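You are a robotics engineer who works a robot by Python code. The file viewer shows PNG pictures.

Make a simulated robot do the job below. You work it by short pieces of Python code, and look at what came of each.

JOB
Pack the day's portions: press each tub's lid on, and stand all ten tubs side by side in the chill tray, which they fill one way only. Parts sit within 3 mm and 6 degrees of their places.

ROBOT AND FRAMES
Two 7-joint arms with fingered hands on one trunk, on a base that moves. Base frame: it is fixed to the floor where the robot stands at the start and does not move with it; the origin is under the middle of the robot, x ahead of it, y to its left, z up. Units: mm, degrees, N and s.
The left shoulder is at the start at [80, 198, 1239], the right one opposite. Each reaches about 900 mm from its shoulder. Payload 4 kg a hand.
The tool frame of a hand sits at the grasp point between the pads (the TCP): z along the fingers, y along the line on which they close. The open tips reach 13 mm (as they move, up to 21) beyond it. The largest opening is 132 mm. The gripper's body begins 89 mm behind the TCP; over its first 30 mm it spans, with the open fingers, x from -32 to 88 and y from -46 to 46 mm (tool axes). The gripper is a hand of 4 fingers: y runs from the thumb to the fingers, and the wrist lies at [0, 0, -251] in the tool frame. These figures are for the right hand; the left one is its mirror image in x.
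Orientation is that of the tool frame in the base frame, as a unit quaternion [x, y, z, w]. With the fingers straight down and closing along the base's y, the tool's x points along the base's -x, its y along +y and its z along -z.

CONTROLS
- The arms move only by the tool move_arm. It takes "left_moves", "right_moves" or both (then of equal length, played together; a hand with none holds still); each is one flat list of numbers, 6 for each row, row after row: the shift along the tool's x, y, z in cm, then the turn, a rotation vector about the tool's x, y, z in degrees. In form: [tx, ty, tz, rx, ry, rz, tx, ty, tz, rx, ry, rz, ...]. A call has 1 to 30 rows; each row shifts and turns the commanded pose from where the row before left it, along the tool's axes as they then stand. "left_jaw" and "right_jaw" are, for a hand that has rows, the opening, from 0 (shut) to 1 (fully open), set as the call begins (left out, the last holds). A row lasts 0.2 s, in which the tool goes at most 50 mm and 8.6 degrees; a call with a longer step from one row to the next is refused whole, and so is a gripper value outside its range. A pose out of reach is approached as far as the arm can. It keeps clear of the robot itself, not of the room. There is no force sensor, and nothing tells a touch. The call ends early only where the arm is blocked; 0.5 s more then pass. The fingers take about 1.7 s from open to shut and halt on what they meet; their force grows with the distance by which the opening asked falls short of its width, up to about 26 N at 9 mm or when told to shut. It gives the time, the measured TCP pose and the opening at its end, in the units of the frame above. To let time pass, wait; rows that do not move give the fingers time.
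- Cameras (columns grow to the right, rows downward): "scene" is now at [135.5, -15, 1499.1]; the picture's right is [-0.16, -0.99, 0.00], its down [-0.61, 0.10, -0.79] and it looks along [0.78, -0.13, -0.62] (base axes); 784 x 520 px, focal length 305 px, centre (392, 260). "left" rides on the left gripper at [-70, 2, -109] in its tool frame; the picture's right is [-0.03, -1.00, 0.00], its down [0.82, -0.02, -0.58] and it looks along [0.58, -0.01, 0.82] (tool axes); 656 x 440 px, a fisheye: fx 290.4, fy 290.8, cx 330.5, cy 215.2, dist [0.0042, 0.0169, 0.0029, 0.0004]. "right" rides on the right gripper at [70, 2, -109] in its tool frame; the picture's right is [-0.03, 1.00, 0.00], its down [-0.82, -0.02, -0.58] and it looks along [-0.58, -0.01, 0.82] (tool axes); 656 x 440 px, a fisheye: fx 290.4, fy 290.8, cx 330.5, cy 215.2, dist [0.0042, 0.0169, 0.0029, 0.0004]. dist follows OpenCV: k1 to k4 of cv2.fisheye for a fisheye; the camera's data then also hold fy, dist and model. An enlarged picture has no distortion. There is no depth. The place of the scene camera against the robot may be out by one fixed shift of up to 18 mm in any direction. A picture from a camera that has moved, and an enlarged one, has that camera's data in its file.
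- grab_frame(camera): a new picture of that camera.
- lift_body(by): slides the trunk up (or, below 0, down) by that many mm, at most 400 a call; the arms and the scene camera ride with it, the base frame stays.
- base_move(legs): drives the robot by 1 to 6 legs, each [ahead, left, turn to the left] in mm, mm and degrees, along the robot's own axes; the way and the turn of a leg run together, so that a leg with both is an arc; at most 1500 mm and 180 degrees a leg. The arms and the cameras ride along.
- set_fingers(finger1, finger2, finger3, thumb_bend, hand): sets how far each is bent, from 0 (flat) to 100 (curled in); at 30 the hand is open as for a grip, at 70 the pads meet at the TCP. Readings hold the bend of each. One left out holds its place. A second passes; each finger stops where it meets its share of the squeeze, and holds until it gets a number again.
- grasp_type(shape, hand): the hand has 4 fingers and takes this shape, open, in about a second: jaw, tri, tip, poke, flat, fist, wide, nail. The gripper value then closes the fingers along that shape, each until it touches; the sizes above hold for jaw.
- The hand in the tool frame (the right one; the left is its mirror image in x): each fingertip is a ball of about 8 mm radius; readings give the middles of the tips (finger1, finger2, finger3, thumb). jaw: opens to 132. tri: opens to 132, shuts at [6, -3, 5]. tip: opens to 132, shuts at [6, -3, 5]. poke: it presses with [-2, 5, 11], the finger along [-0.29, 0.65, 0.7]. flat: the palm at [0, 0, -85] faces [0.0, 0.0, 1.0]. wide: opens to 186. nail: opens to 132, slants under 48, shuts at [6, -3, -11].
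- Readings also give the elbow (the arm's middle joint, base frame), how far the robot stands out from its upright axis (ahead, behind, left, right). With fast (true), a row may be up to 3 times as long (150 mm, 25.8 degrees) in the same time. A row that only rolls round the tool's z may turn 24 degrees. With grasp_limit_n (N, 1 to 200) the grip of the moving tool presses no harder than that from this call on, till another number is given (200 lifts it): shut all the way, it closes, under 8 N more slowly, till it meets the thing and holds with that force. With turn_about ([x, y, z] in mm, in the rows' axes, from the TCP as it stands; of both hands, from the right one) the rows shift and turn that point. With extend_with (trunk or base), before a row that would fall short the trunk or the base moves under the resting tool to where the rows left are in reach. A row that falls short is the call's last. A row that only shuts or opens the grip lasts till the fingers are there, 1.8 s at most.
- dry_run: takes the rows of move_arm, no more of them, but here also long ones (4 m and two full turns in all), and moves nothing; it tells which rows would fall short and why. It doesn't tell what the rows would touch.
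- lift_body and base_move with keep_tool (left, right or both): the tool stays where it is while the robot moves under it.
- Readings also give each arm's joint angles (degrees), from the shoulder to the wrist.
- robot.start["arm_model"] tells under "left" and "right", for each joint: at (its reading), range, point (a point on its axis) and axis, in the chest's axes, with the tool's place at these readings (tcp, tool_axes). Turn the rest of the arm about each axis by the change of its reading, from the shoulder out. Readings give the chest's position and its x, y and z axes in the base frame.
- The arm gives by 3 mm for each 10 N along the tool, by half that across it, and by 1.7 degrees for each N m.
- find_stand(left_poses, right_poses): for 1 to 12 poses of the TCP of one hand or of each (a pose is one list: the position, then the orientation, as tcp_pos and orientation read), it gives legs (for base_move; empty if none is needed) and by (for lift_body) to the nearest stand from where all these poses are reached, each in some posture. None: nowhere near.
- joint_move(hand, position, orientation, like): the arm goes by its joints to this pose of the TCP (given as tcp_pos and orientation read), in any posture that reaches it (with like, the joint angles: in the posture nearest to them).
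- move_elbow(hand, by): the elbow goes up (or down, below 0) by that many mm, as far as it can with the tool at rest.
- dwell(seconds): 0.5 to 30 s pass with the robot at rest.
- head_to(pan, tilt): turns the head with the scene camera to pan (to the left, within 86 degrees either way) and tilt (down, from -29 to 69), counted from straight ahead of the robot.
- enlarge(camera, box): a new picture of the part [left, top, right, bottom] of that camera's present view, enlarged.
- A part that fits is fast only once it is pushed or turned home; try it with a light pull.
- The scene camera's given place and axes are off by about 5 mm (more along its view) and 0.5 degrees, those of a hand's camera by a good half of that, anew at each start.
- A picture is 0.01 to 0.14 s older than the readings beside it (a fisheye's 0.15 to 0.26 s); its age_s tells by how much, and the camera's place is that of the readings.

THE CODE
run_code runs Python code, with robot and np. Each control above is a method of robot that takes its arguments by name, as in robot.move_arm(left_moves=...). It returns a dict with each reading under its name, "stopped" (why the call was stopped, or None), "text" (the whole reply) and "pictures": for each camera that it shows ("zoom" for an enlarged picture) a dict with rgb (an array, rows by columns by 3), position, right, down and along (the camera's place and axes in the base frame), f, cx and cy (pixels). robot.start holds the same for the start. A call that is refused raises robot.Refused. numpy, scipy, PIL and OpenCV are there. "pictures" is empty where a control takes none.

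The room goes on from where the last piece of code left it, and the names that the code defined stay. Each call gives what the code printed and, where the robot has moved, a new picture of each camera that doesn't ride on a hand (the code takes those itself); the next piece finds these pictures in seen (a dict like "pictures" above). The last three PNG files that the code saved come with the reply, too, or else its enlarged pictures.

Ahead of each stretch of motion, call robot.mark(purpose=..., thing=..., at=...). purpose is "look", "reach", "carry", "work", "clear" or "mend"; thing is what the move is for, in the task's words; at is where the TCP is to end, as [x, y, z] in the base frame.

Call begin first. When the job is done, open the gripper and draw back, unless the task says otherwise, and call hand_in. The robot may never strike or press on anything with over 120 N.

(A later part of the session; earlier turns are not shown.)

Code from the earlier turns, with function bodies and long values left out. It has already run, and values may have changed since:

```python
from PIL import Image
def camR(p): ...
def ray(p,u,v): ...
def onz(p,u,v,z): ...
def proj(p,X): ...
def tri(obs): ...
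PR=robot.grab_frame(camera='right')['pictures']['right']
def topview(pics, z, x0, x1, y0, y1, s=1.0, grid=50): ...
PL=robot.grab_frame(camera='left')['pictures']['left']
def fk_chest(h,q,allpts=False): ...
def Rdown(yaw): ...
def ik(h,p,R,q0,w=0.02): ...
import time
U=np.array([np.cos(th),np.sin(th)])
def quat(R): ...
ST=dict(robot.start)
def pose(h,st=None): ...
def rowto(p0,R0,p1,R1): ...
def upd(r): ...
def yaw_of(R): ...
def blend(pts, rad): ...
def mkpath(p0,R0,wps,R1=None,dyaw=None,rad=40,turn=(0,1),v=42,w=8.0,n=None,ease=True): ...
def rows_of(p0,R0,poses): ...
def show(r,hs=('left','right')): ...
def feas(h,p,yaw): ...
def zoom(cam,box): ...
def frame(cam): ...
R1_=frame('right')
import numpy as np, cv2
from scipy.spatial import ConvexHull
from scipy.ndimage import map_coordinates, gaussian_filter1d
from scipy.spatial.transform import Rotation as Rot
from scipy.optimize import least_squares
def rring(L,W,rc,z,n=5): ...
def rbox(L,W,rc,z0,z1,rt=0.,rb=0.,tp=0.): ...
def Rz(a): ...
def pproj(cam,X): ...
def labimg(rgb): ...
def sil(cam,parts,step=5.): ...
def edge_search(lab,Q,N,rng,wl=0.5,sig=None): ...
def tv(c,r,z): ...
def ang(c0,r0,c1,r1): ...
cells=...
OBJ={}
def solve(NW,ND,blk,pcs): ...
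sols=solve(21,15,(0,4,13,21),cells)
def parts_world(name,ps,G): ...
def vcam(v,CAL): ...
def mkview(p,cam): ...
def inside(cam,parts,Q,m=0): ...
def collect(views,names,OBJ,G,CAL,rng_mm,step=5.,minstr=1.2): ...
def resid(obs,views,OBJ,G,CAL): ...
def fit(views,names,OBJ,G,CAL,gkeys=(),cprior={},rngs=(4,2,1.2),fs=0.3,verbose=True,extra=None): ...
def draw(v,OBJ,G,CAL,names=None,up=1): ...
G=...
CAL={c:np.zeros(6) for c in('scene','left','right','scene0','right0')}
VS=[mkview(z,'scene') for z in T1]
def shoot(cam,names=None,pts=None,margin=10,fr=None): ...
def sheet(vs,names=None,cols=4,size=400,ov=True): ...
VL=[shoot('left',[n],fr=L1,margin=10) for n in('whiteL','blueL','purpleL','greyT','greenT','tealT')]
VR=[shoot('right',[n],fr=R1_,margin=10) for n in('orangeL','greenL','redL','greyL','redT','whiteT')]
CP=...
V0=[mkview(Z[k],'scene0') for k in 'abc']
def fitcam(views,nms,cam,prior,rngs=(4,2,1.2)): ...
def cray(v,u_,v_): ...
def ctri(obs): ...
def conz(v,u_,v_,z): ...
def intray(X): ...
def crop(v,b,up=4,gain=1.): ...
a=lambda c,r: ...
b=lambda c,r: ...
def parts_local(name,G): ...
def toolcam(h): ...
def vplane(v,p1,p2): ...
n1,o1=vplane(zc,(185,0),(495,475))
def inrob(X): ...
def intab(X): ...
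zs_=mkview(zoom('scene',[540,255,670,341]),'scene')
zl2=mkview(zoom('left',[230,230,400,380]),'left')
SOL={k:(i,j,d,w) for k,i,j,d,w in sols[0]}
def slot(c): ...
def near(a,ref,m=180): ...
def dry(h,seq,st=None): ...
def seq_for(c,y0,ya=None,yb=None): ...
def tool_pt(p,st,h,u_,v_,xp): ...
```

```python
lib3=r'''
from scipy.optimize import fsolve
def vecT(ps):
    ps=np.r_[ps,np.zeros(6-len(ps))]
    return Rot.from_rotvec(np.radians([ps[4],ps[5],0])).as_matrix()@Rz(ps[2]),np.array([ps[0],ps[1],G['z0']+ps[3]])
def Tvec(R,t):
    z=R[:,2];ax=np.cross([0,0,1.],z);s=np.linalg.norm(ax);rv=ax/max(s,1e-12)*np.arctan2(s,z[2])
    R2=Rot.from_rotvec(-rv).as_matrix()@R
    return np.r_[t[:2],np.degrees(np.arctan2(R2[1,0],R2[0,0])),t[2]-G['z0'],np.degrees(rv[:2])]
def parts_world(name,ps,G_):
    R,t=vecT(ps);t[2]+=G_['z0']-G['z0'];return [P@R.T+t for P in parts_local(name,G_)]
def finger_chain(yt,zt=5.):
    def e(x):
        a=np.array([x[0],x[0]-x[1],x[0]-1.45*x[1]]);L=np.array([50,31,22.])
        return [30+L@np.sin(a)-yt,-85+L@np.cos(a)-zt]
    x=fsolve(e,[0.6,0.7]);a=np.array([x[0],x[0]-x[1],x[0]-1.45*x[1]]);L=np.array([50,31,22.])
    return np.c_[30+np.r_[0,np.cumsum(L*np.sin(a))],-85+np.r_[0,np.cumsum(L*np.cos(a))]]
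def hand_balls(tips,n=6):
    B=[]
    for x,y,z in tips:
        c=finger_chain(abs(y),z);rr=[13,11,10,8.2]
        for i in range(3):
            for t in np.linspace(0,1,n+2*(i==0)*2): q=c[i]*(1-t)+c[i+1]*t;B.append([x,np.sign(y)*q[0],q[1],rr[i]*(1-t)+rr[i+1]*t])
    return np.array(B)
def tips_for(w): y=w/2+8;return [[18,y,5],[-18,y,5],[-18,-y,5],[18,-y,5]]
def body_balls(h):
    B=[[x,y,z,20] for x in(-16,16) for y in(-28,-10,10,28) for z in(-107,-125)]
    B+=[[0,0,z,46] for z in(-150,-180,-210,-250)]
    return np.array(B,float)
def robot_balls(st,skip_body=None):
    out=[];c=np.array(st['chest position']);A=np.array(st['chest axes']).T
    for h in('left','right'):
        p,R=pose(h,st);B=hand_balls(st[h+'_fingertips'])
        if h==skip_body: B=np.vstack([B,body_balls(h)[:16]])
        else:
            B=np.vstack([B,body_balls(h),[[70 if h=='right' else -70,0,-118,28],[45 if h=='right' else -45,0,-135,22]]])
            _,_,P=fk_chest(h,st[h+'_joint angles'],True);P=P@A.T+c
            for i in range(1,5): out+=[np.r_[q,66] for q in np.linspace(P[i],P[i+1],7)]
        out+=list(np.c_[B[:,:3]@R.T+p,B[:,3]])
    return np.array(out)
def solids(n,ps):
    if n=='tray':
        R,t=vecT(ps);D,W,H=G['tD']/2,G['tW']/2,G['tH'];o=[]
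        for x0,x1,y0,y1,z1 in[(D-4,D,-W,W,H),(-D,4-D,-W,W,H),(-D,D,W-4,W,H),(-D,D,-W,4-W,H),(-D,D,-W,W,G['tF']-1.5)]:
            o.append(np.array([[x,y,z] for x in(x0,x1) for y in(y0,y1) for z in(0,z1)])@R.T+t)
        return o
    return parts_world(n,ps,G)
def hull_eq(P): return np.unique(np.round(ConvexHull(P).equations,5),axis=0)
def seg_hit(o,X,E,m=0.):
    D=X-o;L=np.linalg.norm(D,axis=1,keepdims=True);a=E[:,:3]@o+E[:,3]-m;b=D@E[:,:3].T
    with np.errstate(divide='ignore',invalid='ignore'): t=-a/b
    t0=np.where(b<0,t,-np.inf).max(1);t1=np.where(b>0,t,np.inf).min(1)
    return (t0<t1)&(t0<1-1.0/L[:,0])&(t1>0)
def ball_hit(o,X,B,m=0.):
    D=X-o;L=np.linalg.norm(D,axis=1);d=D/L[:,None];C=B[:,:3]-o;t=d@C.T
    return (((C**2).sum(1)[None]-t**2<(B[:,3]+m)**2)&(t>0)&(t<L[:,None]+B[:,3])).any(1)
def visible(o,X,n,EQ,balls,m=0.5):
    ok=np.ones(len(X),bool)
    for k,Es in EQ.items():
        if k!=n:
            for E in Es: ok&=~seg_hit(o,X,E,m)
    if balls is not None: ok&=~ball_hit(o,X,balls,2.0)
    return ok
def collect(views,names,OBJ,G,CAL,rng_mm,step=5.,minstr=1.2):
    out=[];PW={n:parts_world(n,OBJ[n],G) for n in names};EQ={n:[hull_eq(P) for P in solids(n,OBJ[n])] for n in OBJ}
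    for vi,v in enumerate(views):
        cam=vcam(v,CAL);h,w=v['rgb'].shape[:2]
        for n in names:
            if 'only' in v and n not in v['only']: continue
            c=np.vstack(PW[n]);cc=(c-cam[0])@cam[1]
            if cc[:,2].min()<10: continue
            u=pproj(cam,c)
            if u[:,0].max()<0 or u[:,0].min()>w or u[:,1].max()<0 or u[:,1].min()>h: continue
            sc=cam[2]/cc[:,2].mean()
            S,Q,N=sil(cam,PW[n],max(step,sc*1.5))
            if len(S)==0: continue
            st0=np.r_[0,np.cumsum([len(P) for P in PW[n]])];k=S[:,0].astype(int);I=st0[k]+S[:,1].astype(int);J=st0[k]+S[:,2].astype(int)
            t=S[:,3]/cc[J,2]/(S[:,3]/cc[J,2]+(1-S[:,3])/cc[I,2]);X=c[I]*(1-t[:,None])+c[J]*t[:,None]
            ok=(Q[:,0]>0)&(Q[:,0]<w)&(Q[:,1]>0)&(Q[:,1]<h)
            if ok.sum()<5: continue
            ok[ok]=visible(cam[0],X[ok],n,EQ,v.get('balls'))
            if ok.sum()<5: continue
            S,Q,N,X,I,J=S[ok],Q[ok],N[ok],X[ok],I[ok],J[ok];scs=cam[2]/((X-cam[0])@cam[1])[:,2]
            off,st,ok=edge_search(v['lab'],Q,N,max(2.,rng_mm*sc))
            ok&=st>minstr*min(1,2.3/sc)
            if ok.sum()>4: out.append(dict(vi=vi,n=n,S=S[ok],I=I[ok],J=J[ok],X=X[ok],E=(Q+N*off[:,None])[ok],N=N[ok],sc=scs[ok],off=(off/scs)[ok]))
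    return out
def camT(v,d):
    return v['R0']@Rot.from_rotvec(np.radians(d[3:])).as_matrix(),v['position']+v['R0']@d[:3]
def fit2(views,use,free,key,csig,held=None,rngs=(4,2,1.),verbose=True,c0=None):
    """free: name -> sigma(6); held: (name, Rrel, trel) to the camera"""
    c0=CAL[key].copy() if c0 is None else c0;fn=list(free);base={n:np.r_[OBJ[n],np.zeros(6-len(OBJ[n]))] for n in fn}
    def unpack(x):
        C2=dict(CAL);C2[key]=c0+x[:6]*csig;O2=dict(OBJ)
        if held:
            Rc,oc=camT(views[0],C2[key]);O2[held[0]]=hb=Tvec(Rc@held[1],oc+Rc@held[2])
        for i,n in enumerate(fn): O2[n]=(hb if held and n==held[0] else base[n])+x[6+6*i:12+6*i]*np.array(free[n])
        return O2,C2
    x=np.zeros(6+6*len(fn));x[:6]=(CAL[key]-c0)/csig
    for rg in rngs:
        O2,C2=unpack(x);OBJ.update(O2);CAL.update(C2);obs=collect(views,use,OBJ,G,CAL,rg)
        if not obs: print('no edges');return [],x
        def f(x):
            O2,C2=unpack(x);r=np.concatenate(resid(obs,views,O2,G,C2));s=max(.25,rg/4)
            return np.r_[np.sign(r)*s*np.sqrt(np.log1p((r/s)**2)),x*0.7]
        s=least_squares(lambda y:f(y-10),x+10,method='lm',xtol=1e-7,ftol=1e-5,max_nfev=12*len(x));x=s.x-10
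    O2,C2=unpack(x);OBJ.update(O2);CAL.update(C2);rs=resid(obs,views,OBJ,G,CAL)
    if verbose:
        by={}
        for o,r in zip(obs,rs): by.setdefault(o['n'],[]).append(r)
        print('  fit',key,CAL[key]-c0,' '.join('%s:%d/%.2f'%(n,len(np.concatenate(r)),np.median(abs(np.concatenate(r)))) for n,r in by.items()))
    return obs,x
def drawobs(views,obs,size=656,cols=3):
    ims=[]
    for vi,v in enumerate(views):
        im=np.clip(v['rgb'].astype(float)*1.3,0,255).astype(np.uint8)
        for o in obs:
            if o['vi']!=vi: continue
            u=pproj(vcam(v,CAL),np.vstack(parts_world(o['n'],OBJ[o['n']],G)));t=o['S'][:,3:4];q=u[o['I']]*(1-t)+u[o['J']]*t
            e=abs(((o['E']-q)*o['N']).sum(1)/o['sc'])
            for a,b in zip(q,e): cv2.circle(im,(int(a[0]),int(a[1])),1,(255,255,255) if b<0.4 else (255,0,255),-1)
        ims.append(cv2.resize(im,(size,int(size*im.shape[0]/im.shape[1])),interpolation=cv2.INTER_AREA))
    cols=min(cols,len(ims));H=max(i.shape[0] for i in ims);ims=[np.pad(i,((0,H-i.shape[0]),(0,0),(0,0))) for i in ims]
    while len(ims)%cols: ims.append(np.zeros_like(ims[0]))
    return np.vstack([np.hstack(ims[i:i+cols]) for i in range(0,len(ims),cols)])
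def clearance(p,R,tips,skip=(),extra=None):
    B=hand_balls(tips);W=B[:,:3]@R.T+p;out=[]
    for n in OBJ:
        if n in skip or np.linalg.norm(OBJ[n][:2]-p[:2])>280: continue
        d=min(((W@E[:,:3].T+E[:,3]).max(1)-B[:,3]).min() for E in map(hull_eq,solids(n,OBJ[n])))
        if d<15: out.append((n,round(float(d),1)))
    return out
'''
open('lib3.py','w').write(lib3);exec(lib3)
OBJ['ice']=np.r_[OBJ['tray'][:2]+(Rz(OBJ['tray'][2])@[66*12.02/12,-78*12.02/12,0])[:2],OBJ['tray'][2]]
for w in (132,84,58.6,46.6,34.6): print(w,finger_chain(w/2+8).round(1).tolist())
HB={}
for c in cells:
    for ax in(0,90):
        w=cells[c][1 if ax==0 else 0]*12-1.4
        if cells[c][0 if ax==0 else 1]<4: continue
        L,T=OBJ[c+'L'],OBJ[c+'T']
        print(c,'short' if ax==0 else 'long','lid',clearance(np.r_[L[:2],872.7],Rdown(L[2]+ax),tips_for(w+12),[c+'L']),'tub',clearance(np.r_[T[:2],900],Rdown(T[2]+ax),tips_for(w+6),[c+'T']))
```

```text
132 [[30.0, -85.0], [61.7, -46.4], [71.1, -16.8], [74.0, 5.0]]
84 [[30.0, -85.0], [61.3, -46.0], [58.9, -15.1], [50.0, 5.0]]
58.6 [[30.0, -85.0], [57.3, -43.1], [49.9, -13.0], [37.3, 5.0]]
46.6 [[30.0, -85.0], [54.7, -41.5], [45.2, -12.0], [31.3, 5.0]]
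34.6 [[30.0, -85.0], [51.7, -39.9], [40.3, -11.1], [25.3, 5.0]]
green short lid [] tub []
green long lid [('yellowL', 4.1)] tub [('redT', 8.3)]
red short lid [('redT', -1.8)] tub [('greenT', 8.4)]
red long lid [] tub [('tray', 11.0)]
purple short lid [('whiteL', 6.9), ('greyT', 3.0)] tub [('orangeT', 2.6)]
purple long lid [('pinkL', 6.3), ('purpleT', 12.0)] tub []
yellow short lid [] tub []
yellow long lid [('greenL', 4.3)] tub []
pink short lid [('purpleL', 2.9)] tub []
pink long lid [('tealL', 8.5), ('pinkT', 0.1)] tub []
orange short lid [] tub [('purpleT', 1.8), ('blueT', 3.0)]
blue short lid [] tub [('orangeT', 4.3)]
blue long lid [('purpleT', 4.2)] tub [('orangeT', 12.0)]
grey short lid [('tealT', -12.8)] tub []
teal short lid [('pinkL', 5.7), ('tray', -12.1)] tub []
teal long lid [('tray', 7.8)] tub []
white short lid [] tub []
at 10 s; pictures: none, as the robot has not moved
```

```python
CMD={h:pose(h) for h in('left','right')}
LOG=[]
def jawv(w): return float(np.clip((w+1.8)/132,0,1))
def go(paths,jaw={},check=True,free=True,**kw):
    n=max(len(p) for p in paths.values());args={}
    for h,P in paths.items():
        P=list(P)+[P[-1]]*(n-len(P));args[h+'_moves']=rows_of(*CMD[h],P)
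    assert n<=30,n
    if check:
        t=robot.dry_run(**args)['text']
        if 'fall short' in t: print(t);raise RuntimeError('dry run falls short')
    for h,j in jaw.items(): args[h+'_jaw']=j
    r=upd(robot.move_arm(**args,**kw))
    for h,P in paths.items():
        CMD[h]=(np.array(P[-1][0],float),P[-1][1]);p,R=pose(h)
        e=p-CMD[h][0];er=Rot.from_matrix(R@CMD[h][1].T).as_rotvec(degrees=True)
        print(f' {h} n={n} t={r["time_s"]} at',p,'err',e,'rot',er,'w',r[h+'_gripper_width'],'q',r[h+'_joint angles'],'chest',r['chest position'][2],'out',r['stands out'])
        if r['stopped']: CMD[h]=(p,R)
        LOG.append((h,CMD[h],p,R,free))
    if r['stopped']: print('STOPPED',r['stopped'])
    return r
def path(h,wps,yaw=None,**kw):
    p0,R0=CMD[h]
    if yaw is None: return mkpath(p0,R0,wps,R0,**kw)
    return mkpath(p0,R0,wps,Rdown(yaw),**kw)
def hold(h,n=1): return [CMD[h]]*n
def size(c): return cells[c][0]*G['p']-G['g'],cells[c][1]*G['p']-G['g']
L=OBJ['yellowL'];tg=np.r_[L[:2],912]
robot.mark(purpose='reach',thing='yellow lid',at=[float(L[0]),float(L[1]),873.])
r=go({'right':path('right',[np.r_[L[:2]+[-15,-20],955],tg],L[2],rad=50)},{'right':jawv(70.6)})
print(r['right_fingertips'])
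f=frame('right');Image.fromarray(f['rgb']).save('a.png')
p,R=pose('right');print('cam in tool',R.T@(f['position']-p),(R.T@camR(f)).round(4))
```

```text
right n=7 t=12.3 at [873.2 -55.1 913. ] err [-0.94   1.823  1.   ] rot [-0.018  0.343  0.033] w 72.0 q [16.9, -30.0, 71.0, 60.7, 134.5, 127.7, 15.7] chest 1384.9 out [492.0, 275.0, 418.0, 379.0]
[[18.0, 43.8, 5.6], [-17.5, 43.6, 5.1], [-18.1, -43.8, 5.3], [17.6, -43.6, 5.4]]
cam in tool [  69.348    2.719 -107.686] [[-0.025 -0.815 -0.578]
 [ 1.    -0.022 -0.013]
 [-0.002 -0.579  0.816]]
at 12 s; pictures: scene, a.png
```

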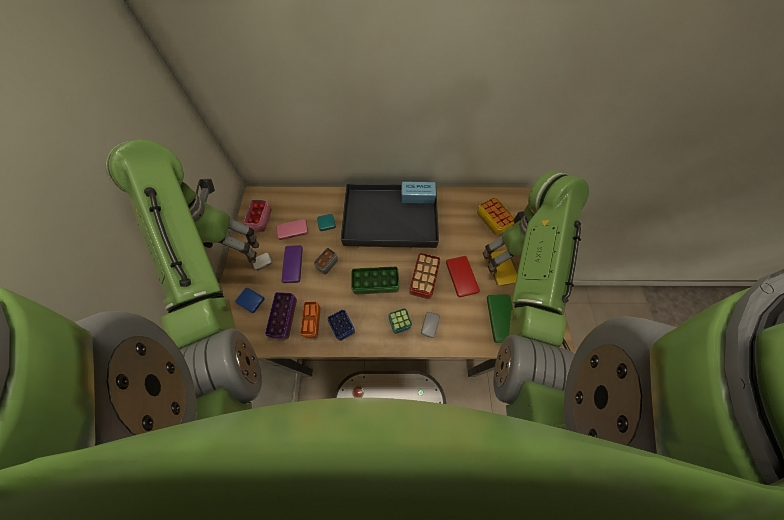

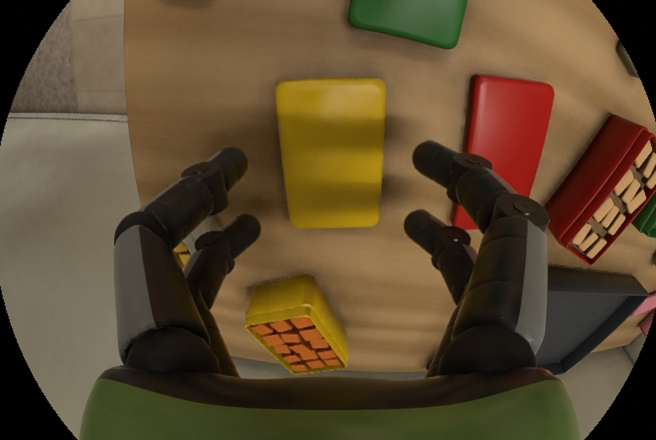

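```python
def look(h,names,margin=10,groups=None):
    fr=frame(h);balls=robot_balls(ST,skip_body=h);vs=[]
    for g in (groups or [[n] for n in names]):
        v=shoot(h,g,fr=fr,margin=margin)
        if v is None: continue
        v['cam']='tmp';v['balls']=balls;v['only']=list(names) if groups else list(g);vs.append(v)
    CAL['tmp']=CAL[h].copy();return vs
CS=np.r_[2,2,2,.5,.5,.5]
vs=look('right',['yellowL','yellowT','redL','redT','greenL'])
obs,x=fit2(vs,['yellowL','yellowT','redL','redT','greenL'],{},'tmp',CS)
Image.fromarray(drawobs(vs,obs,500)).save('a.png')
Rc,oc=camT(vs[0],CAL['tmp']);p,R=pose('right');print('cam in tool(read)',R.T@(oc-p),'cmd',CMD['right'][1].T@(oc-CMD['right'][0]));print(CAL['tmp'],pose('left')[0])
zt=mkview(zoom('right',[190,120,470,270]),'right');im=np.clip(zt['rgb']*1.6,0,255).astype(np.uint8);im=cv2.resize(im,None,fx=2.5,fy=2.5,interpolation=cv2.INTER_CUBIC)
cam=vcam(zt,CAL)
sph=Rot.random(400,random_state=1).apply([0,0,1.])
for t_ in ST['right_fingertips']:
    u=pproj(cam,(np.array(t_)+8*sph)@R.T+p)*2.5;cv2.polylines(im,[u[ConvexHull(u).vertices].astype(np.int32)],True,(0,255,0),1)
Image.fromarray(im[350:1250]).save('b.png')
```

```text
fit tmp [-1.679  1.381 -0.691  0.533 -0.283 -0.074] yellowL:171/0.70 yellowT:128/0.28 redL:147/0.26 redT:137/0.37 greenL:94/0.19
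cam in tool(read) [  68.316    0.962 -108.507] cmd [  68.409    2.801 -109.914]
[-1.728  1.354 -0.05   0.703 -0.501  0.143] [ 912.6  590.4 1009.5]
at 12 s; pictures: a.png, b.png
```

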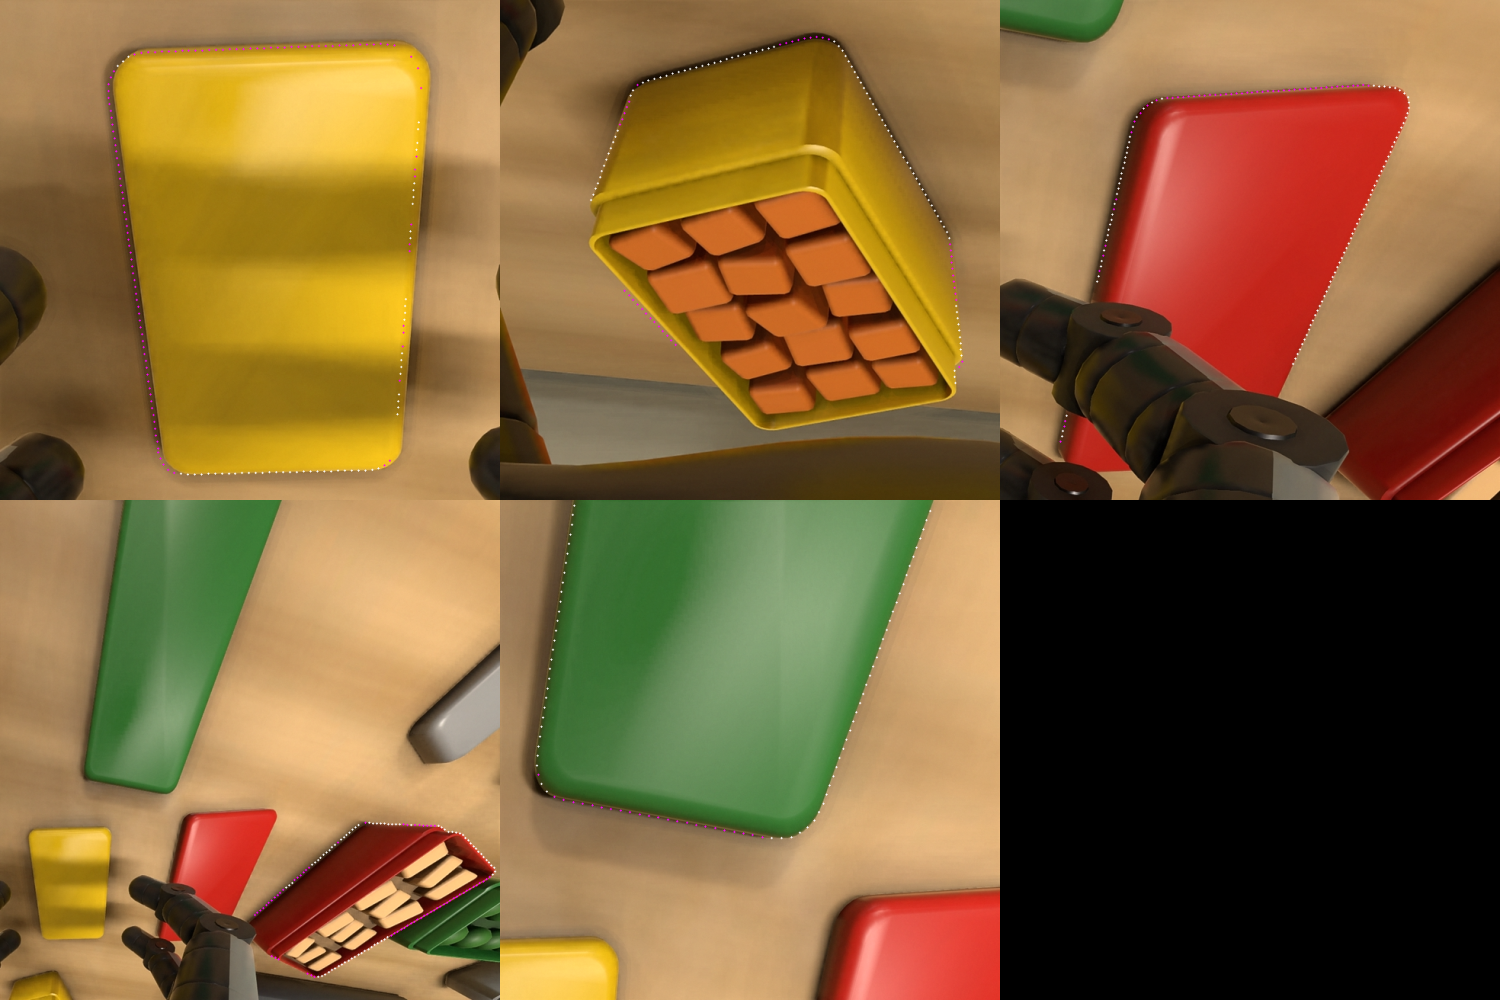

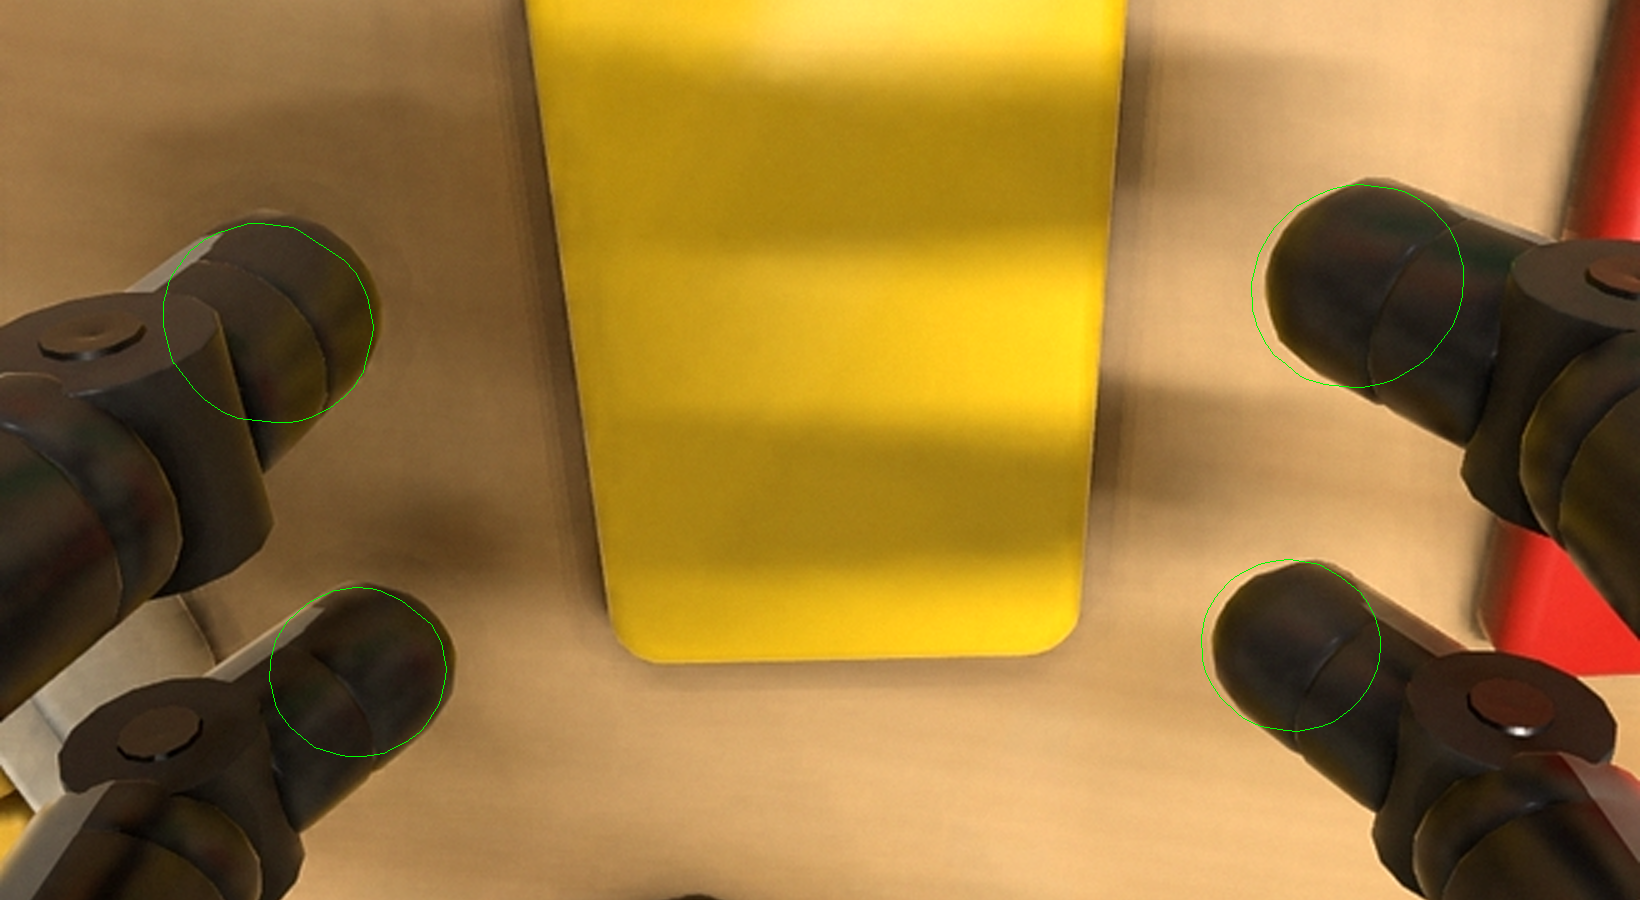

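```python
def orth(M): u,s,vt=np.linalg.svd(M);return u@vt
NOM={'right':(orth(np.array([[-0.026,-0.816,-0.577],[1,-0.021,-0.015],[0,-0.577,0.817]])),np.array([70,2,-109.]))}
p_,R_=pose('left',robot.start);NOM['left']=(orth(R_.T@camR(PL)),np.array([-70,2,-109.]))
p_,R_=pose('right',robot.start);NOM['right']=(orth(R_.T@camR(PR)),np.array([70,2,-109.]))
MOUNT=dict(NOM);TIPV={'left':[],'right':[]}
def tipcal(h,add=True,show_=False):
    if add:
        v=mkview(zoom(h,[190,120,470,270]),h);TIPV[h].append((v,np.array(ST[h+'_fingertips'],float)))
    x=np.zeros(6);sg=np.r_[2,2,2,.3,.3,.3]
    def M(x): d=x*sg;return NOM[h][0]@Rot.from_rotvec(np.radians(d[3:])).as_matrix(),NOM[h][1]+d[:3]
    for rg in (2,1,.7):
        ob=[]
        for v,tips in TIPV[h]:
            R,t=M(x);cam=(t,R,v['f'],v['cx'],v['cy'])
            for c in tips:
                c=np.array([np.sign(c[0])*18,c[1],(c[2]+5.2)/2])
                d=c-t;D=np.linalg.norm(d);d/=D;ch=finger_chain(abs(c[1]));ax=np.array([0,np.sign(c[1])*(ch[3,0]-ch[2,0]),ch[3,1]-ch[2,1]])
                e1=ax-d*(ax@d);e1/=np.linalg.norm(e1);e2=np.cross(d,e1);a=np.radians(np.linspace(-65,65,27))
                nn=np.outer(np.cos(a),e1)+np.outer(np.sin(a),e2);X=c-d*64/D+nn*8*np.sqrt(1-64/D**2)
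                Q=pproj(cam,X);T=np.gradient(Q,axis=0);N=np.c_[T[:,1],-T[:,0]];N/=np.linalg.norm(N,axis=1,keepdims=True);N*=np.sign(((Q-pproj(cam,c[None]))*N).sum(1))[:,None]
                off,st_,ok=edge_search(v['lab'],Q,N,rg*v['f']/D,wl=1.)
                E=(Q+N*off[:,None])[ok];rays=np.c_[(E[:,0]-v['cx'])/v['f'],(E[:,1]-v['cy'])/v['f'],np.ones(len(E))];ob.append((c,rays/np.linalg.norm(rays,axis=1,keepdims=True)))
        def f(x):
            R,t=M(x);r=np.concatenate([np.linalg.norm(np.cross(ry@R.T,c-t),axis=1)-7.95 for c,ry in ob]);return np.r_[np.sign(r)*.4*np.sqrt(np.log1p((r/.4)**2))*0.9,x]
        x=least_squares(lambda y:f(y-10),x+10,method='lm').x-10
    MOUNT[h]=M(x);print('mount',h,x*sg,'res',np.median(abs(f(x)[:-6])))
tipcal('right')
def toolpose(h,v,key='tmp'):
    Rc,oc=camT(v,CAL[key]);R=Rc@MOUNT[h][0].T;return oc-R@MOUNT[h][1],R
for v in vs: v['cam']='r1'
CAL['r1']=CAL['tmp'].copy();CP['r1']=(np.zeros(6),np.r_[2,2,2,.4,.4,.4])
VALL=VS+VL+VR+V0+vs
t=time.time()
obs=fit(VALL,[n for n in OBJ if n!='ice'],OBJ,G,CAL,gkeys=['z0','p','g','hl','tp','dn','H','hn','rt'],cprior=CP,rngs=(2.0,1.2,0.8))
print(time.time()-t);print({k:round(float(v),2) for k,v in G.items()});print(CAL)
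for k,v in OBJ.items():print(k,v)
p,R=toolpose('right',vs[0],'r1');print('tool',p,yaw_of(R),R[:,2],'read',pose('right')[0],'cmd',CMD['right'][0])
n0=len(VALL)-len(vs)
Image.fromarray(drawobs(vs,[dict(o,vi=o['vi']-n0) for o in obs if o['vi']>=n0],500)).save('a.png')
```

```text
mount right [-1.182 -0.395  2.392  0.048 -0.109  0.132] res 0.09094131655580592
rng 2.0 n 10699 med 0.138 in.5 0.85
rng 1.2 n 10534 med 0.109 in.5 0.9
rng 0.8 n 10317 med 0.101 in.5 0.93
85.02882170677185
{'z0': 859.09, 'p': 12.02, 'g': 1.38, 'rc': 6.17, 'hl': 10.99, 'rt': 3.72, 'rbl': 0.5, 'db': -0.01, 'hb': 38.0, 'rs': 0.5, 'rb': 0.12, 'tp': 1.53, 'dn': 1.92, 'rcn': 5.06, 'H': 42.29, 'tD': 189.31, 'tW': 261.59, 'trc': 6.16, 'tH': 38.03, 'iD': 46.81, 'iW': 95.23, 'irc': 4.0, 'iH': 58.37, 'irt': 3.0, 'hn': 8.29, 'gap': 0.3, 'ttp': 0.0, 'tF': 18.3}
{'scene': array([ 7.961, 14.379, -1.616, -0.078,  0.043,  0.001]), 'left': array([-0.426,  0.767, -0.683, -0.133, -0.018, -0.368]), 'right': array([ 0.641, -0.227,  0.409,  0.144, -0.203,  0.175]), 'scene0': array([ 9.636, 13.408, -5.375, -0.209,  0.037,  0.025]), 'right0': array([0., 0., 0., 0., 0., 0.]), 'tmp': array([-1.728,  1.354, -0.05 ,  0.703, -0.501,  0.143]), 'r1': array([-0.838,  0.115,  0.397,  0.342, -0.34 ,  0.094])}
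pinkL [1048.289  505.277   99.306]
tealL [1062.269  409.581    9.84 ]
whiteL [954.705 581.485 114.177]
purpleL [939.985 500.102  -2.447]
blueL [848.565 602.37   55.267]
redL [860.489  55.867   7.675]
yellowL [873.589 -54.253   6.214]
greyL [741.901 158.937 -24.241]
greenL [740.649 -19.734  -4.141]
orangeL [ 735.391 -132.926  -13.934]
pinkT [1092.071  596.747  -11.125]
greyT [929.629 406.532 -41.38 ]
purpleT [794.915 514.431  -9.376]
orangeT [777.62  444.581  -4.849]
blueT [757.417 371.701  24.028]
greenT [863.011 283.021  87.548]
tealT [753.379 232.401  12.954]
redT [864.081 156.129 -20.859]
yellowT [1025.601  -69.989   24.543]
whiteT [ 920.923 -152.589   19.201]
tray [1058.97   225.386   -6.893]
ice [1115.664  138.778   -6.969]
tool [872.397 -55.268 913.451] 6.014048962317299 [-0.011 -0.003 -1.   ] read [873.2 -55.1 913. ] cmd [874.14  -56.923 912.   ]
at 12 s; pictures: a.png
```

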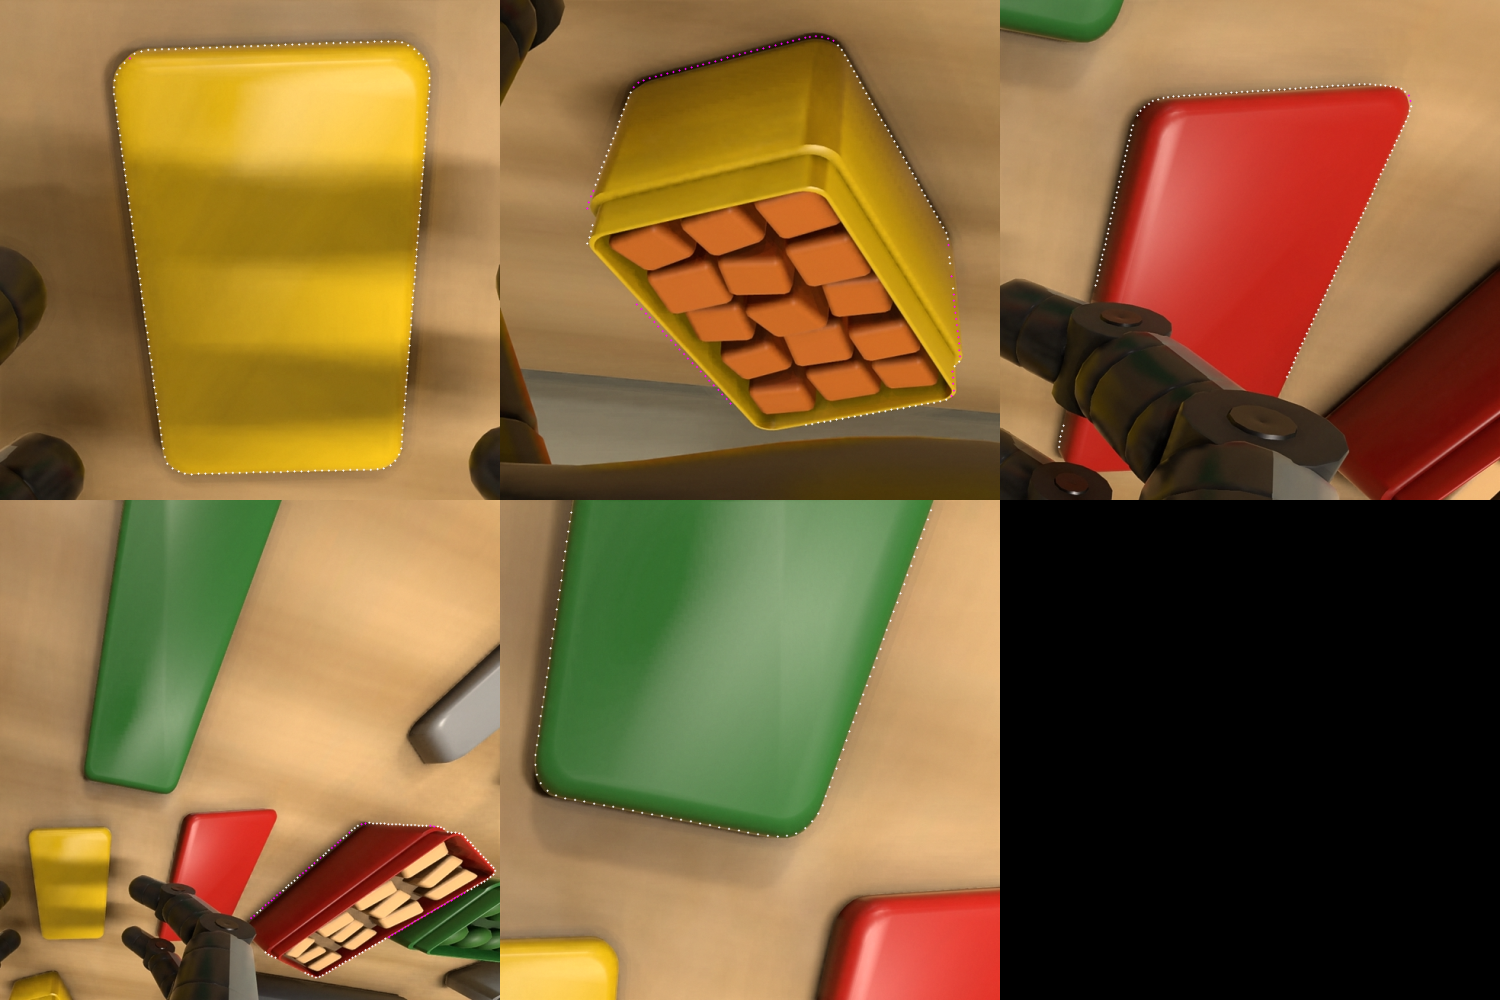

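```python
def labimg(rgb):
    f=np.ascontiguousarray(rgb).astype(np.float32);lab=cv2.cvtColor(f/255,cv2.COLOR_RGB2Lab);s=f.sum(2)+40
    c=np.dstack([lab,(f[...,0]-f[...,1])/s*140,(f[...,0]+f[...,1]-2*f[...,2])/s*80])
    return np.dstack([cv2.GaussianBlur(np.ascontiguousarray(c[...,i]),(0,0),0.7) for i in range(5)])
def edge_search(lab,Q,N,rng,wl=0.5,sig=None):
    s=np.arange(-rng-3,rng+3.01,0.25);T=np.c_[-N[:,1],N[:,0]];pr=0
    for o in(-1.5,0,1.5):
        X=Q[:,None,:]+N[:,None,:]*s[None,:,None]+o*T[:,None,:]-0.5
        pr=pr+np.stack([map_coordinates(lab[...,c],[X[...,1],X[...,0]],order=1,mode='nearest') for c in range(lab.shape[2])],-1)/3
    g=gaussian_filter1d(pr,2.5,axis=1,order=1)*4
    m=np.sqrt((wl*g[...,0])**2+g[...,1]**2+g[...,2]**2)
    mw=m*np.exp(-0.5*(s/(sig or rng*1.3))**2)
    if lab.shape[2]==5:
        gc=gaussian_filter1d(pr[...,3:],5,axis=1,order=1)*4;mw=np.sqrt(mw)*(0.5+np.linalg.norm(gc,axis=2))
    pk=np.zeros_like(m,bool);pk[:,1:-1]=(m[:,1:-1]>=m[:,:-2])&(m[:,1:-1]>m[:,2:]);pk[:,abs(s)>rng]=False
    k=np.argmax(np.where(pk,mw,0),1);k=np.clip(k,1,len(s)-2);r=np.arange(len(k))
    a,b,c=m[r,k-1],m[r,k],m[r,k+1];off=s[k]+0.25*0.5*(a-c)/np.minimum(a-2*b+c,-1e-9)
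    h,w=lab.shape[:2];e=min(rng,6)+2;ok=pk[r,k]&(Q[:,0]>e)&(Q[:,0]<w-e)&(Q[:,1]>e)&(Q[:,1]<h-e)
    return off,b,ok
for v in VALL: v['lab']=labimg(v['rgb'])
old={k:v.copy() for k,v in OBJ.items()}
for n in OBJ:
    if n!='ice': fit(VALL,[n],OBJ,G,CAL,rngs=(3.,1.5),verbose=False)
obs=fit(VALL,[n for n in OBJ if n!='ice'],OBJ,G,CAL,gkeys=['z0','p','g','hl','tp','dn','H','hn','rt'],cprior=CP,rngs=(1.5,0.9))
print({k:round(float(v),2) for k,v in G.items()});print(CAL)
rs=resid(obs,VALL,OBJ,G,CAL)
for n in OBJ:
    r=[x for o,x in zip(obs,rs) if o['n']==n]
    if r: r=np.concatenate(r);print(n,OBJ[n],OBJ[n]-old[n],len(r),'%.2f %.2f'%(np.median(abs(r)),(abs(r)<.4).mean()))
sel=[3,7,8,9]
Image.fromarray(drawobs([VALL[i] for i in sel],[dict(o,vi=sel.index(o['vi'])) for o in obs if o['vi'] in sel],784,2)).save('a.png')
```

```text
rng 1.5 n 10559 med 0.115 in.5 0.86
rng 0.9 n 10346 med 0.105 in.5 0.89
{'z0': 859.08, 'p': 12.03, 'g': 1.29, 'rc': 6.17, 'hl': 10.97, 'rt': 4.17, 'rbl': 0.5, 'db': -0.01, 'hb': 38.0, 'rs': 0.5, 'rb': 0.12, 'tp': 1.74, 'dn': 1.94, 'rcn': 5.06, 'H': 41.78, 'tD': 189.31, 'tW': 261.59, 'trc': 6.16, 'tH': 38.03, 'iD': 46.81, 'iW': 95.23, 'irc': 4.0, 'iH': 58.37, 'irt': 3.0, 'hn': 8.55, 'gap': 0.3, 'ttp': 0.0, 'tF': 18.3}
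{'scene': array([ 8.694, 13.932, -2.08 , -0.143, -0.015,  0.001]), 'left': array([-0.398,  0.444, -1.053, -0.259, -0.123, -0.437]), 'right': array([ 0.554, -0.233,  0.397,  0.234, -0.199,  0.14 ]), 'scene0': array([10.867, 14.14 , -5.232, -0.193, -0.035,  0.028]), 'right0': array([0., 0., 0., 0., 0., 0.]), 'tmp': array([-1.728,  1.354, -0.05 ,  0.703, -0.501,  0.143]), 'r1': array([-0.454, -0.183,  0.229,  0.422, -0.43 ,  0.005])}
pinkL [1047.861  505.703   99.281] [-0.428  0.426 -0.025] 316 0.10 0.85
tealL [1061.825  409.904    9.911] [-0.444  0.323  0.071] 289 0.05 1.00
whiteL [954.44  581.98  114.115] [-0.265  0.495 -0.062] 233 0.15 0.93
purpleL [939.515 500.514  -2.385] [-0.469  0.412  0.062] 454 0.09 0.96
blueL [848.076 602.856  55.263] [-0.489  0.486 -0.004] 347 0.08 0.92
redL [860.031  55.859   7.7  ] [-0.458 -0.008  0.025] 823 0.10 0.93
yellowL [873.116 -54.2     6.244] [-0.474  0.054  0.031] 543 0.07 0.97
greyL [741.402 158.867 -24.165] [-0.499 -0.07   0.077] 272 0.10 0.96
greenL [740.165 -19.767  -4.122] [-0.484 -0.034  0.019] 780 0.08 0.94
orangeL [ 734.973 -132.965  -13.906] [-0.417 -0.039  0.027] 315 0.06 0.97
pinkT [1092.238  597.712  -11.525] [ 0.167  0.965 -0.4  ] 203 0.29 0.65
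greyT [929.478 406.844 -41.33 ] [-0.152  0.312  0.05 ] 484 0.17 0.67
purpleT [794.502 514.795  -9.55 ] [-0.412  0.363 -0.173] 331 0.12 0.84
orangeT [777.209 444.81   -4.811] [-0.412  0.23   0.037] 387 0.10 0.83
blueT [757.056 371.922  23.993] [-0.361  0.221 -0.034] 219 0.04 0.87
greenT [863.095 283.196  87.57 ] [0.084 0.175 0.022] 877 0.13 0.74
tealT [752.933 232.409  13.063] [-0.446  0.008  0.109] 387 0.11 0.82
redT [863.581 156.249 -20.861] [-0.499  0.12  -0.003] 1007 0.12 0.77
yellowT [1024.997  -69.553   24.602] [-0.604  0.437  0.059] 523 0.24 0.76
whiteT [ 920.606 -152.548   18.794] [-0.316  0.042 -0.408] 317 0.18 0.68
tray [1058.41   225.597   -6.877] [-0.56   0.211  0.016] 1239 0.09 0.94
at 12 s; pictures: a.png
```

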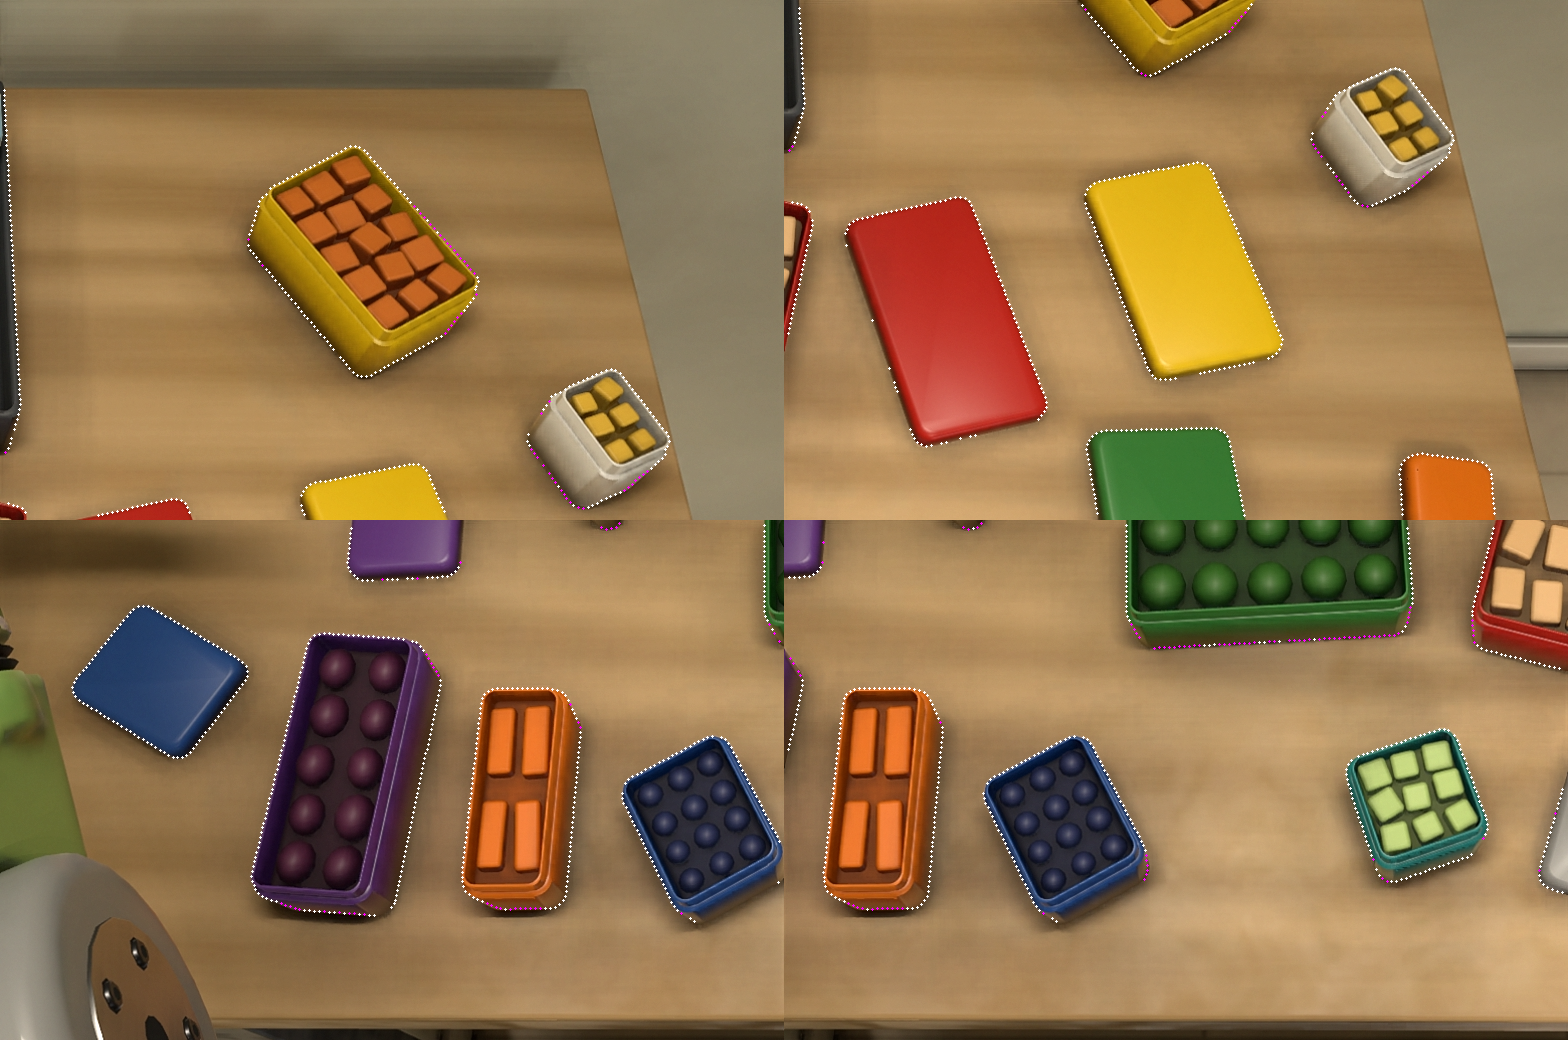

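```python
OBJ['ice']=np.r_[OBJ['tray'][:2]+(Rz(OBJ['tray'][2])@[66*12.02/12,-78*12.02/12,0])[:2],OBJ['tray'][2]]
G.update(g=1.4,p=12.02,H=42.1,hn=8.2,tp=1.55,hl=11.0,rt=3.9)
_resid0=resid
def resid(obs,views,OBJ,G,CAL):
    rs=_resid0(obs,views,OBJ,G,CAL)
    for o in obs:
        if 'W' not in o:
            n=o['n'];zb=G['z0']+(OBJ[n][3] if len(OBJ[n])>3 else 0)
            o['W']=np.where((o['X'][:,2]-zb<2.)&(zb<G['z0']+G['tF']+2),0.35 if n[-1] in 'TC' else 0.7,1.)
    return [r*o['W'] for r,o in zip(rs,obs)]
def sync(h,v,key='tmp',wt=0.5):
    p,R=toolpose(h,v,key);pr_,Rr_=pose(h)
    a=Tvec(R@np.diag([-1.,1,-1]),p);b=Tvec(Rr_@np.diag([-1.,1,-1]),pr_)
    a[4:]=a[4:]*(1-wt)+b[4:]*wt;R2=vecT(a)[0]@np.diag([-1.,1,-1])
    print('  tool',p,'yaw %.2f'%yaw_of(R),'tilt',a[4:],'| minus cmd',p-CMD[h][0],'%.2f'%((yaw_of(R)-yaw_of(CMD[h][1])+180)%360-180),'| minus read',p-pr_)
    CMD[h]=(p,R2);return p,R2
sync('right',vs[0],'r1')
ZP=G['z0']+13.2+0.7
L=OBJ['yellowL']
r=go({'right':path('right',[np.r_[L[:2],890],np.r_[L[:2],ZP]],L[2],rad=10,v=18,turn=(0,.5))})
r=go({'right':hold('right')},{'right':0.},check=False)
print(r['right_fingertips'],r['right_bend'])
f=frame('right');Image.fromarray(f['rgb']).save('a.png')
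```

```text
tool [871.893 -55.131 913.325] yaw 6.04 tilt [-0.174  0.527] | minus cmd [-2.247  1.791  1.325] -0.01 | minus read [-1.307 -0.031  0.325]
 right n=4 t=13.5 at [873.4 -55.3 874.2] err [ 0.284 -1.1    1.222] rot [ 0.139 -0.451 -0.056] w 72.0 q [17.1, -27.5, 64.4, 59.6, 140.4, 118.3, 21.0] chest 1388.4 out [492.0, 275.0, 419.0, 379.0]
 right n=1 t=14.8 at [876.  -56.1 875.1] err [ 2.884 -1.9    2.122] rot [ 0.146 -0.566 -0.285] w 55.2 q [17.2, -27.4, 64.4, 59.6, 140.5, 118.3, 21.0] chest 1387.9 out [492.0, 275.0, 418.0, 375.0]
[[18.1, 40.1, 4.7], [-18.6, 38.9, 6.3], [-17.9, -34.6, 5.3], [18.5, -34.3, 4.7]] [51.0, 51.0, 55.0, 54.0]
at 15 s; pictures: scene, a.png
```

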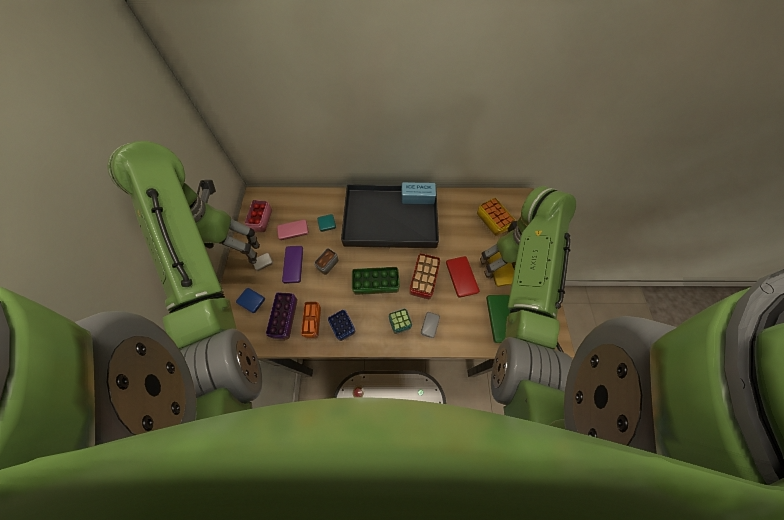

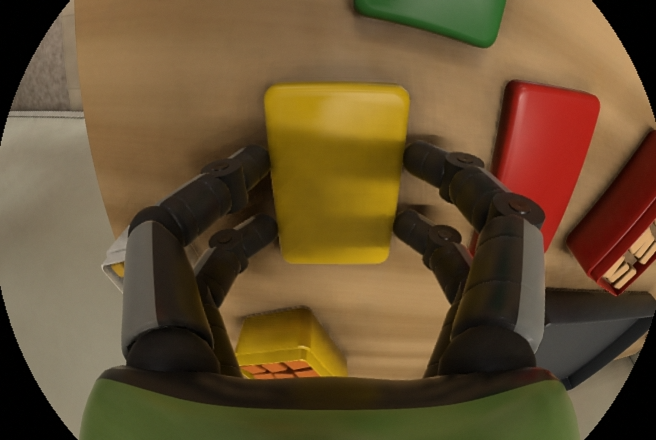

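```python
def auto_names(h,maxd=260,k=5,excl=()):
    fr=frame(h);o=np.array(fr['position']);A=camR(fr);balls=robot_balls(ST,skip_body=h)
    EQ={n:[hull_eq(P) for P in solids(n,OBJ[n])] for n in OBJ};sc=[]
    for n in OBJ:
        if n in excl: continue
        P=np.vstack(parts_world(n,OBJ[n],G))[::3];c=(P-o)@A;d=np.linalg.norm(c,axis=1);u=proj(fr,P)
        ok=(c[:,2]/d>np.cos(np.radians(62)))&(u[:,0]>5)&(u[:,0]<650)&(u[:,1]>5)&(u[:,1]<400)&(d<maxd+80)
        if ok.sum()>3: ok[ok]=visible(o,P[ok],n,EQ,balls)
        if ok.mean()>0.15: sc.append((ok.mean()*(c[ok,2]/d[ok]).mean()/d[ok].mean(),n,P[ok]))
    sc.sort(key=lambda t:-t[0]);return fr,balls,sc[:k]
def views_auto(h,k=5,must=(),margin=12):
    fr,balls,sc=auto_names(h,k=20);pick=[s for s in sc if s[1] in must]+[s for s in sc if s[1] not in must][:k];vs=[]
    for _,n,P in pick:
        v=shoot(h,pts=P,fr=fr,margin=margin)
        if v is None: continue
        v['cam']='tmp';v['balls']=balls;v['only']=[n];vs.append(v)
    CAL['tmp']=CAL[h].copy();return vs,[v['only'][0] for v in vs]
HELD={}
def grab_rel(h,n,v):
    Rc,oc=camT(v,CAL['tmp']);R,t=vecT(OBJ[n]);HELD[h]=(n,Rc.T@R,Rc.T@(t-oc))
    Rt,tt=MOUNT[h][0]@HELD[h][1],MOUNT[h][0]@HELD[h][2]+MOUNT[h][1]
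    print('  in tool',n,tt,'x axis',Rt[:,0],'z axis',Rt[:,2]);return Rt,tt
vs,use=views_auto('right',must=['yellowL']);print(use)
obs,x=fit2(vs,use,{'yellowL':[2,2,1.5,.7,.7,.7]},'tmp',CS,rngs=(4,2,1))
print(OBJ['yellowL']);grab_rel('right','yellowL',vs[0])
p,R=toolpose('right',vs[0]);print(p,yaw_of(R),R[:,2],CMD['right'][0])
Image.fromarray(drawobs(vs,obs,500)).save('a.png')
```

```text
['yellowL', 'greenL', 'redL', 'yellowT', 'redT']
  fit tmp [ 0.846 -1.618 -0.242  0.024  0.181  0.004] yellowL:163/0.02 greenL:57/0.21 redL:122/0.13 yellowT:89/0.10 redT:94/0.05
[872.695 -52.501   4.546   0.219   0.068   0.082]
  in tool yellowL [ 2.352  2.423 15.556] x axis [-1.    -0.03   0.007] z axis [-0.007  0.001 -1.   ]
[875.217 -54.698 874.86 ] 6.260158588549086 [ 0.005  0.003 -1.   ] [873.116 -54.2   872.978]
at 15 s; pictures: a.png
```

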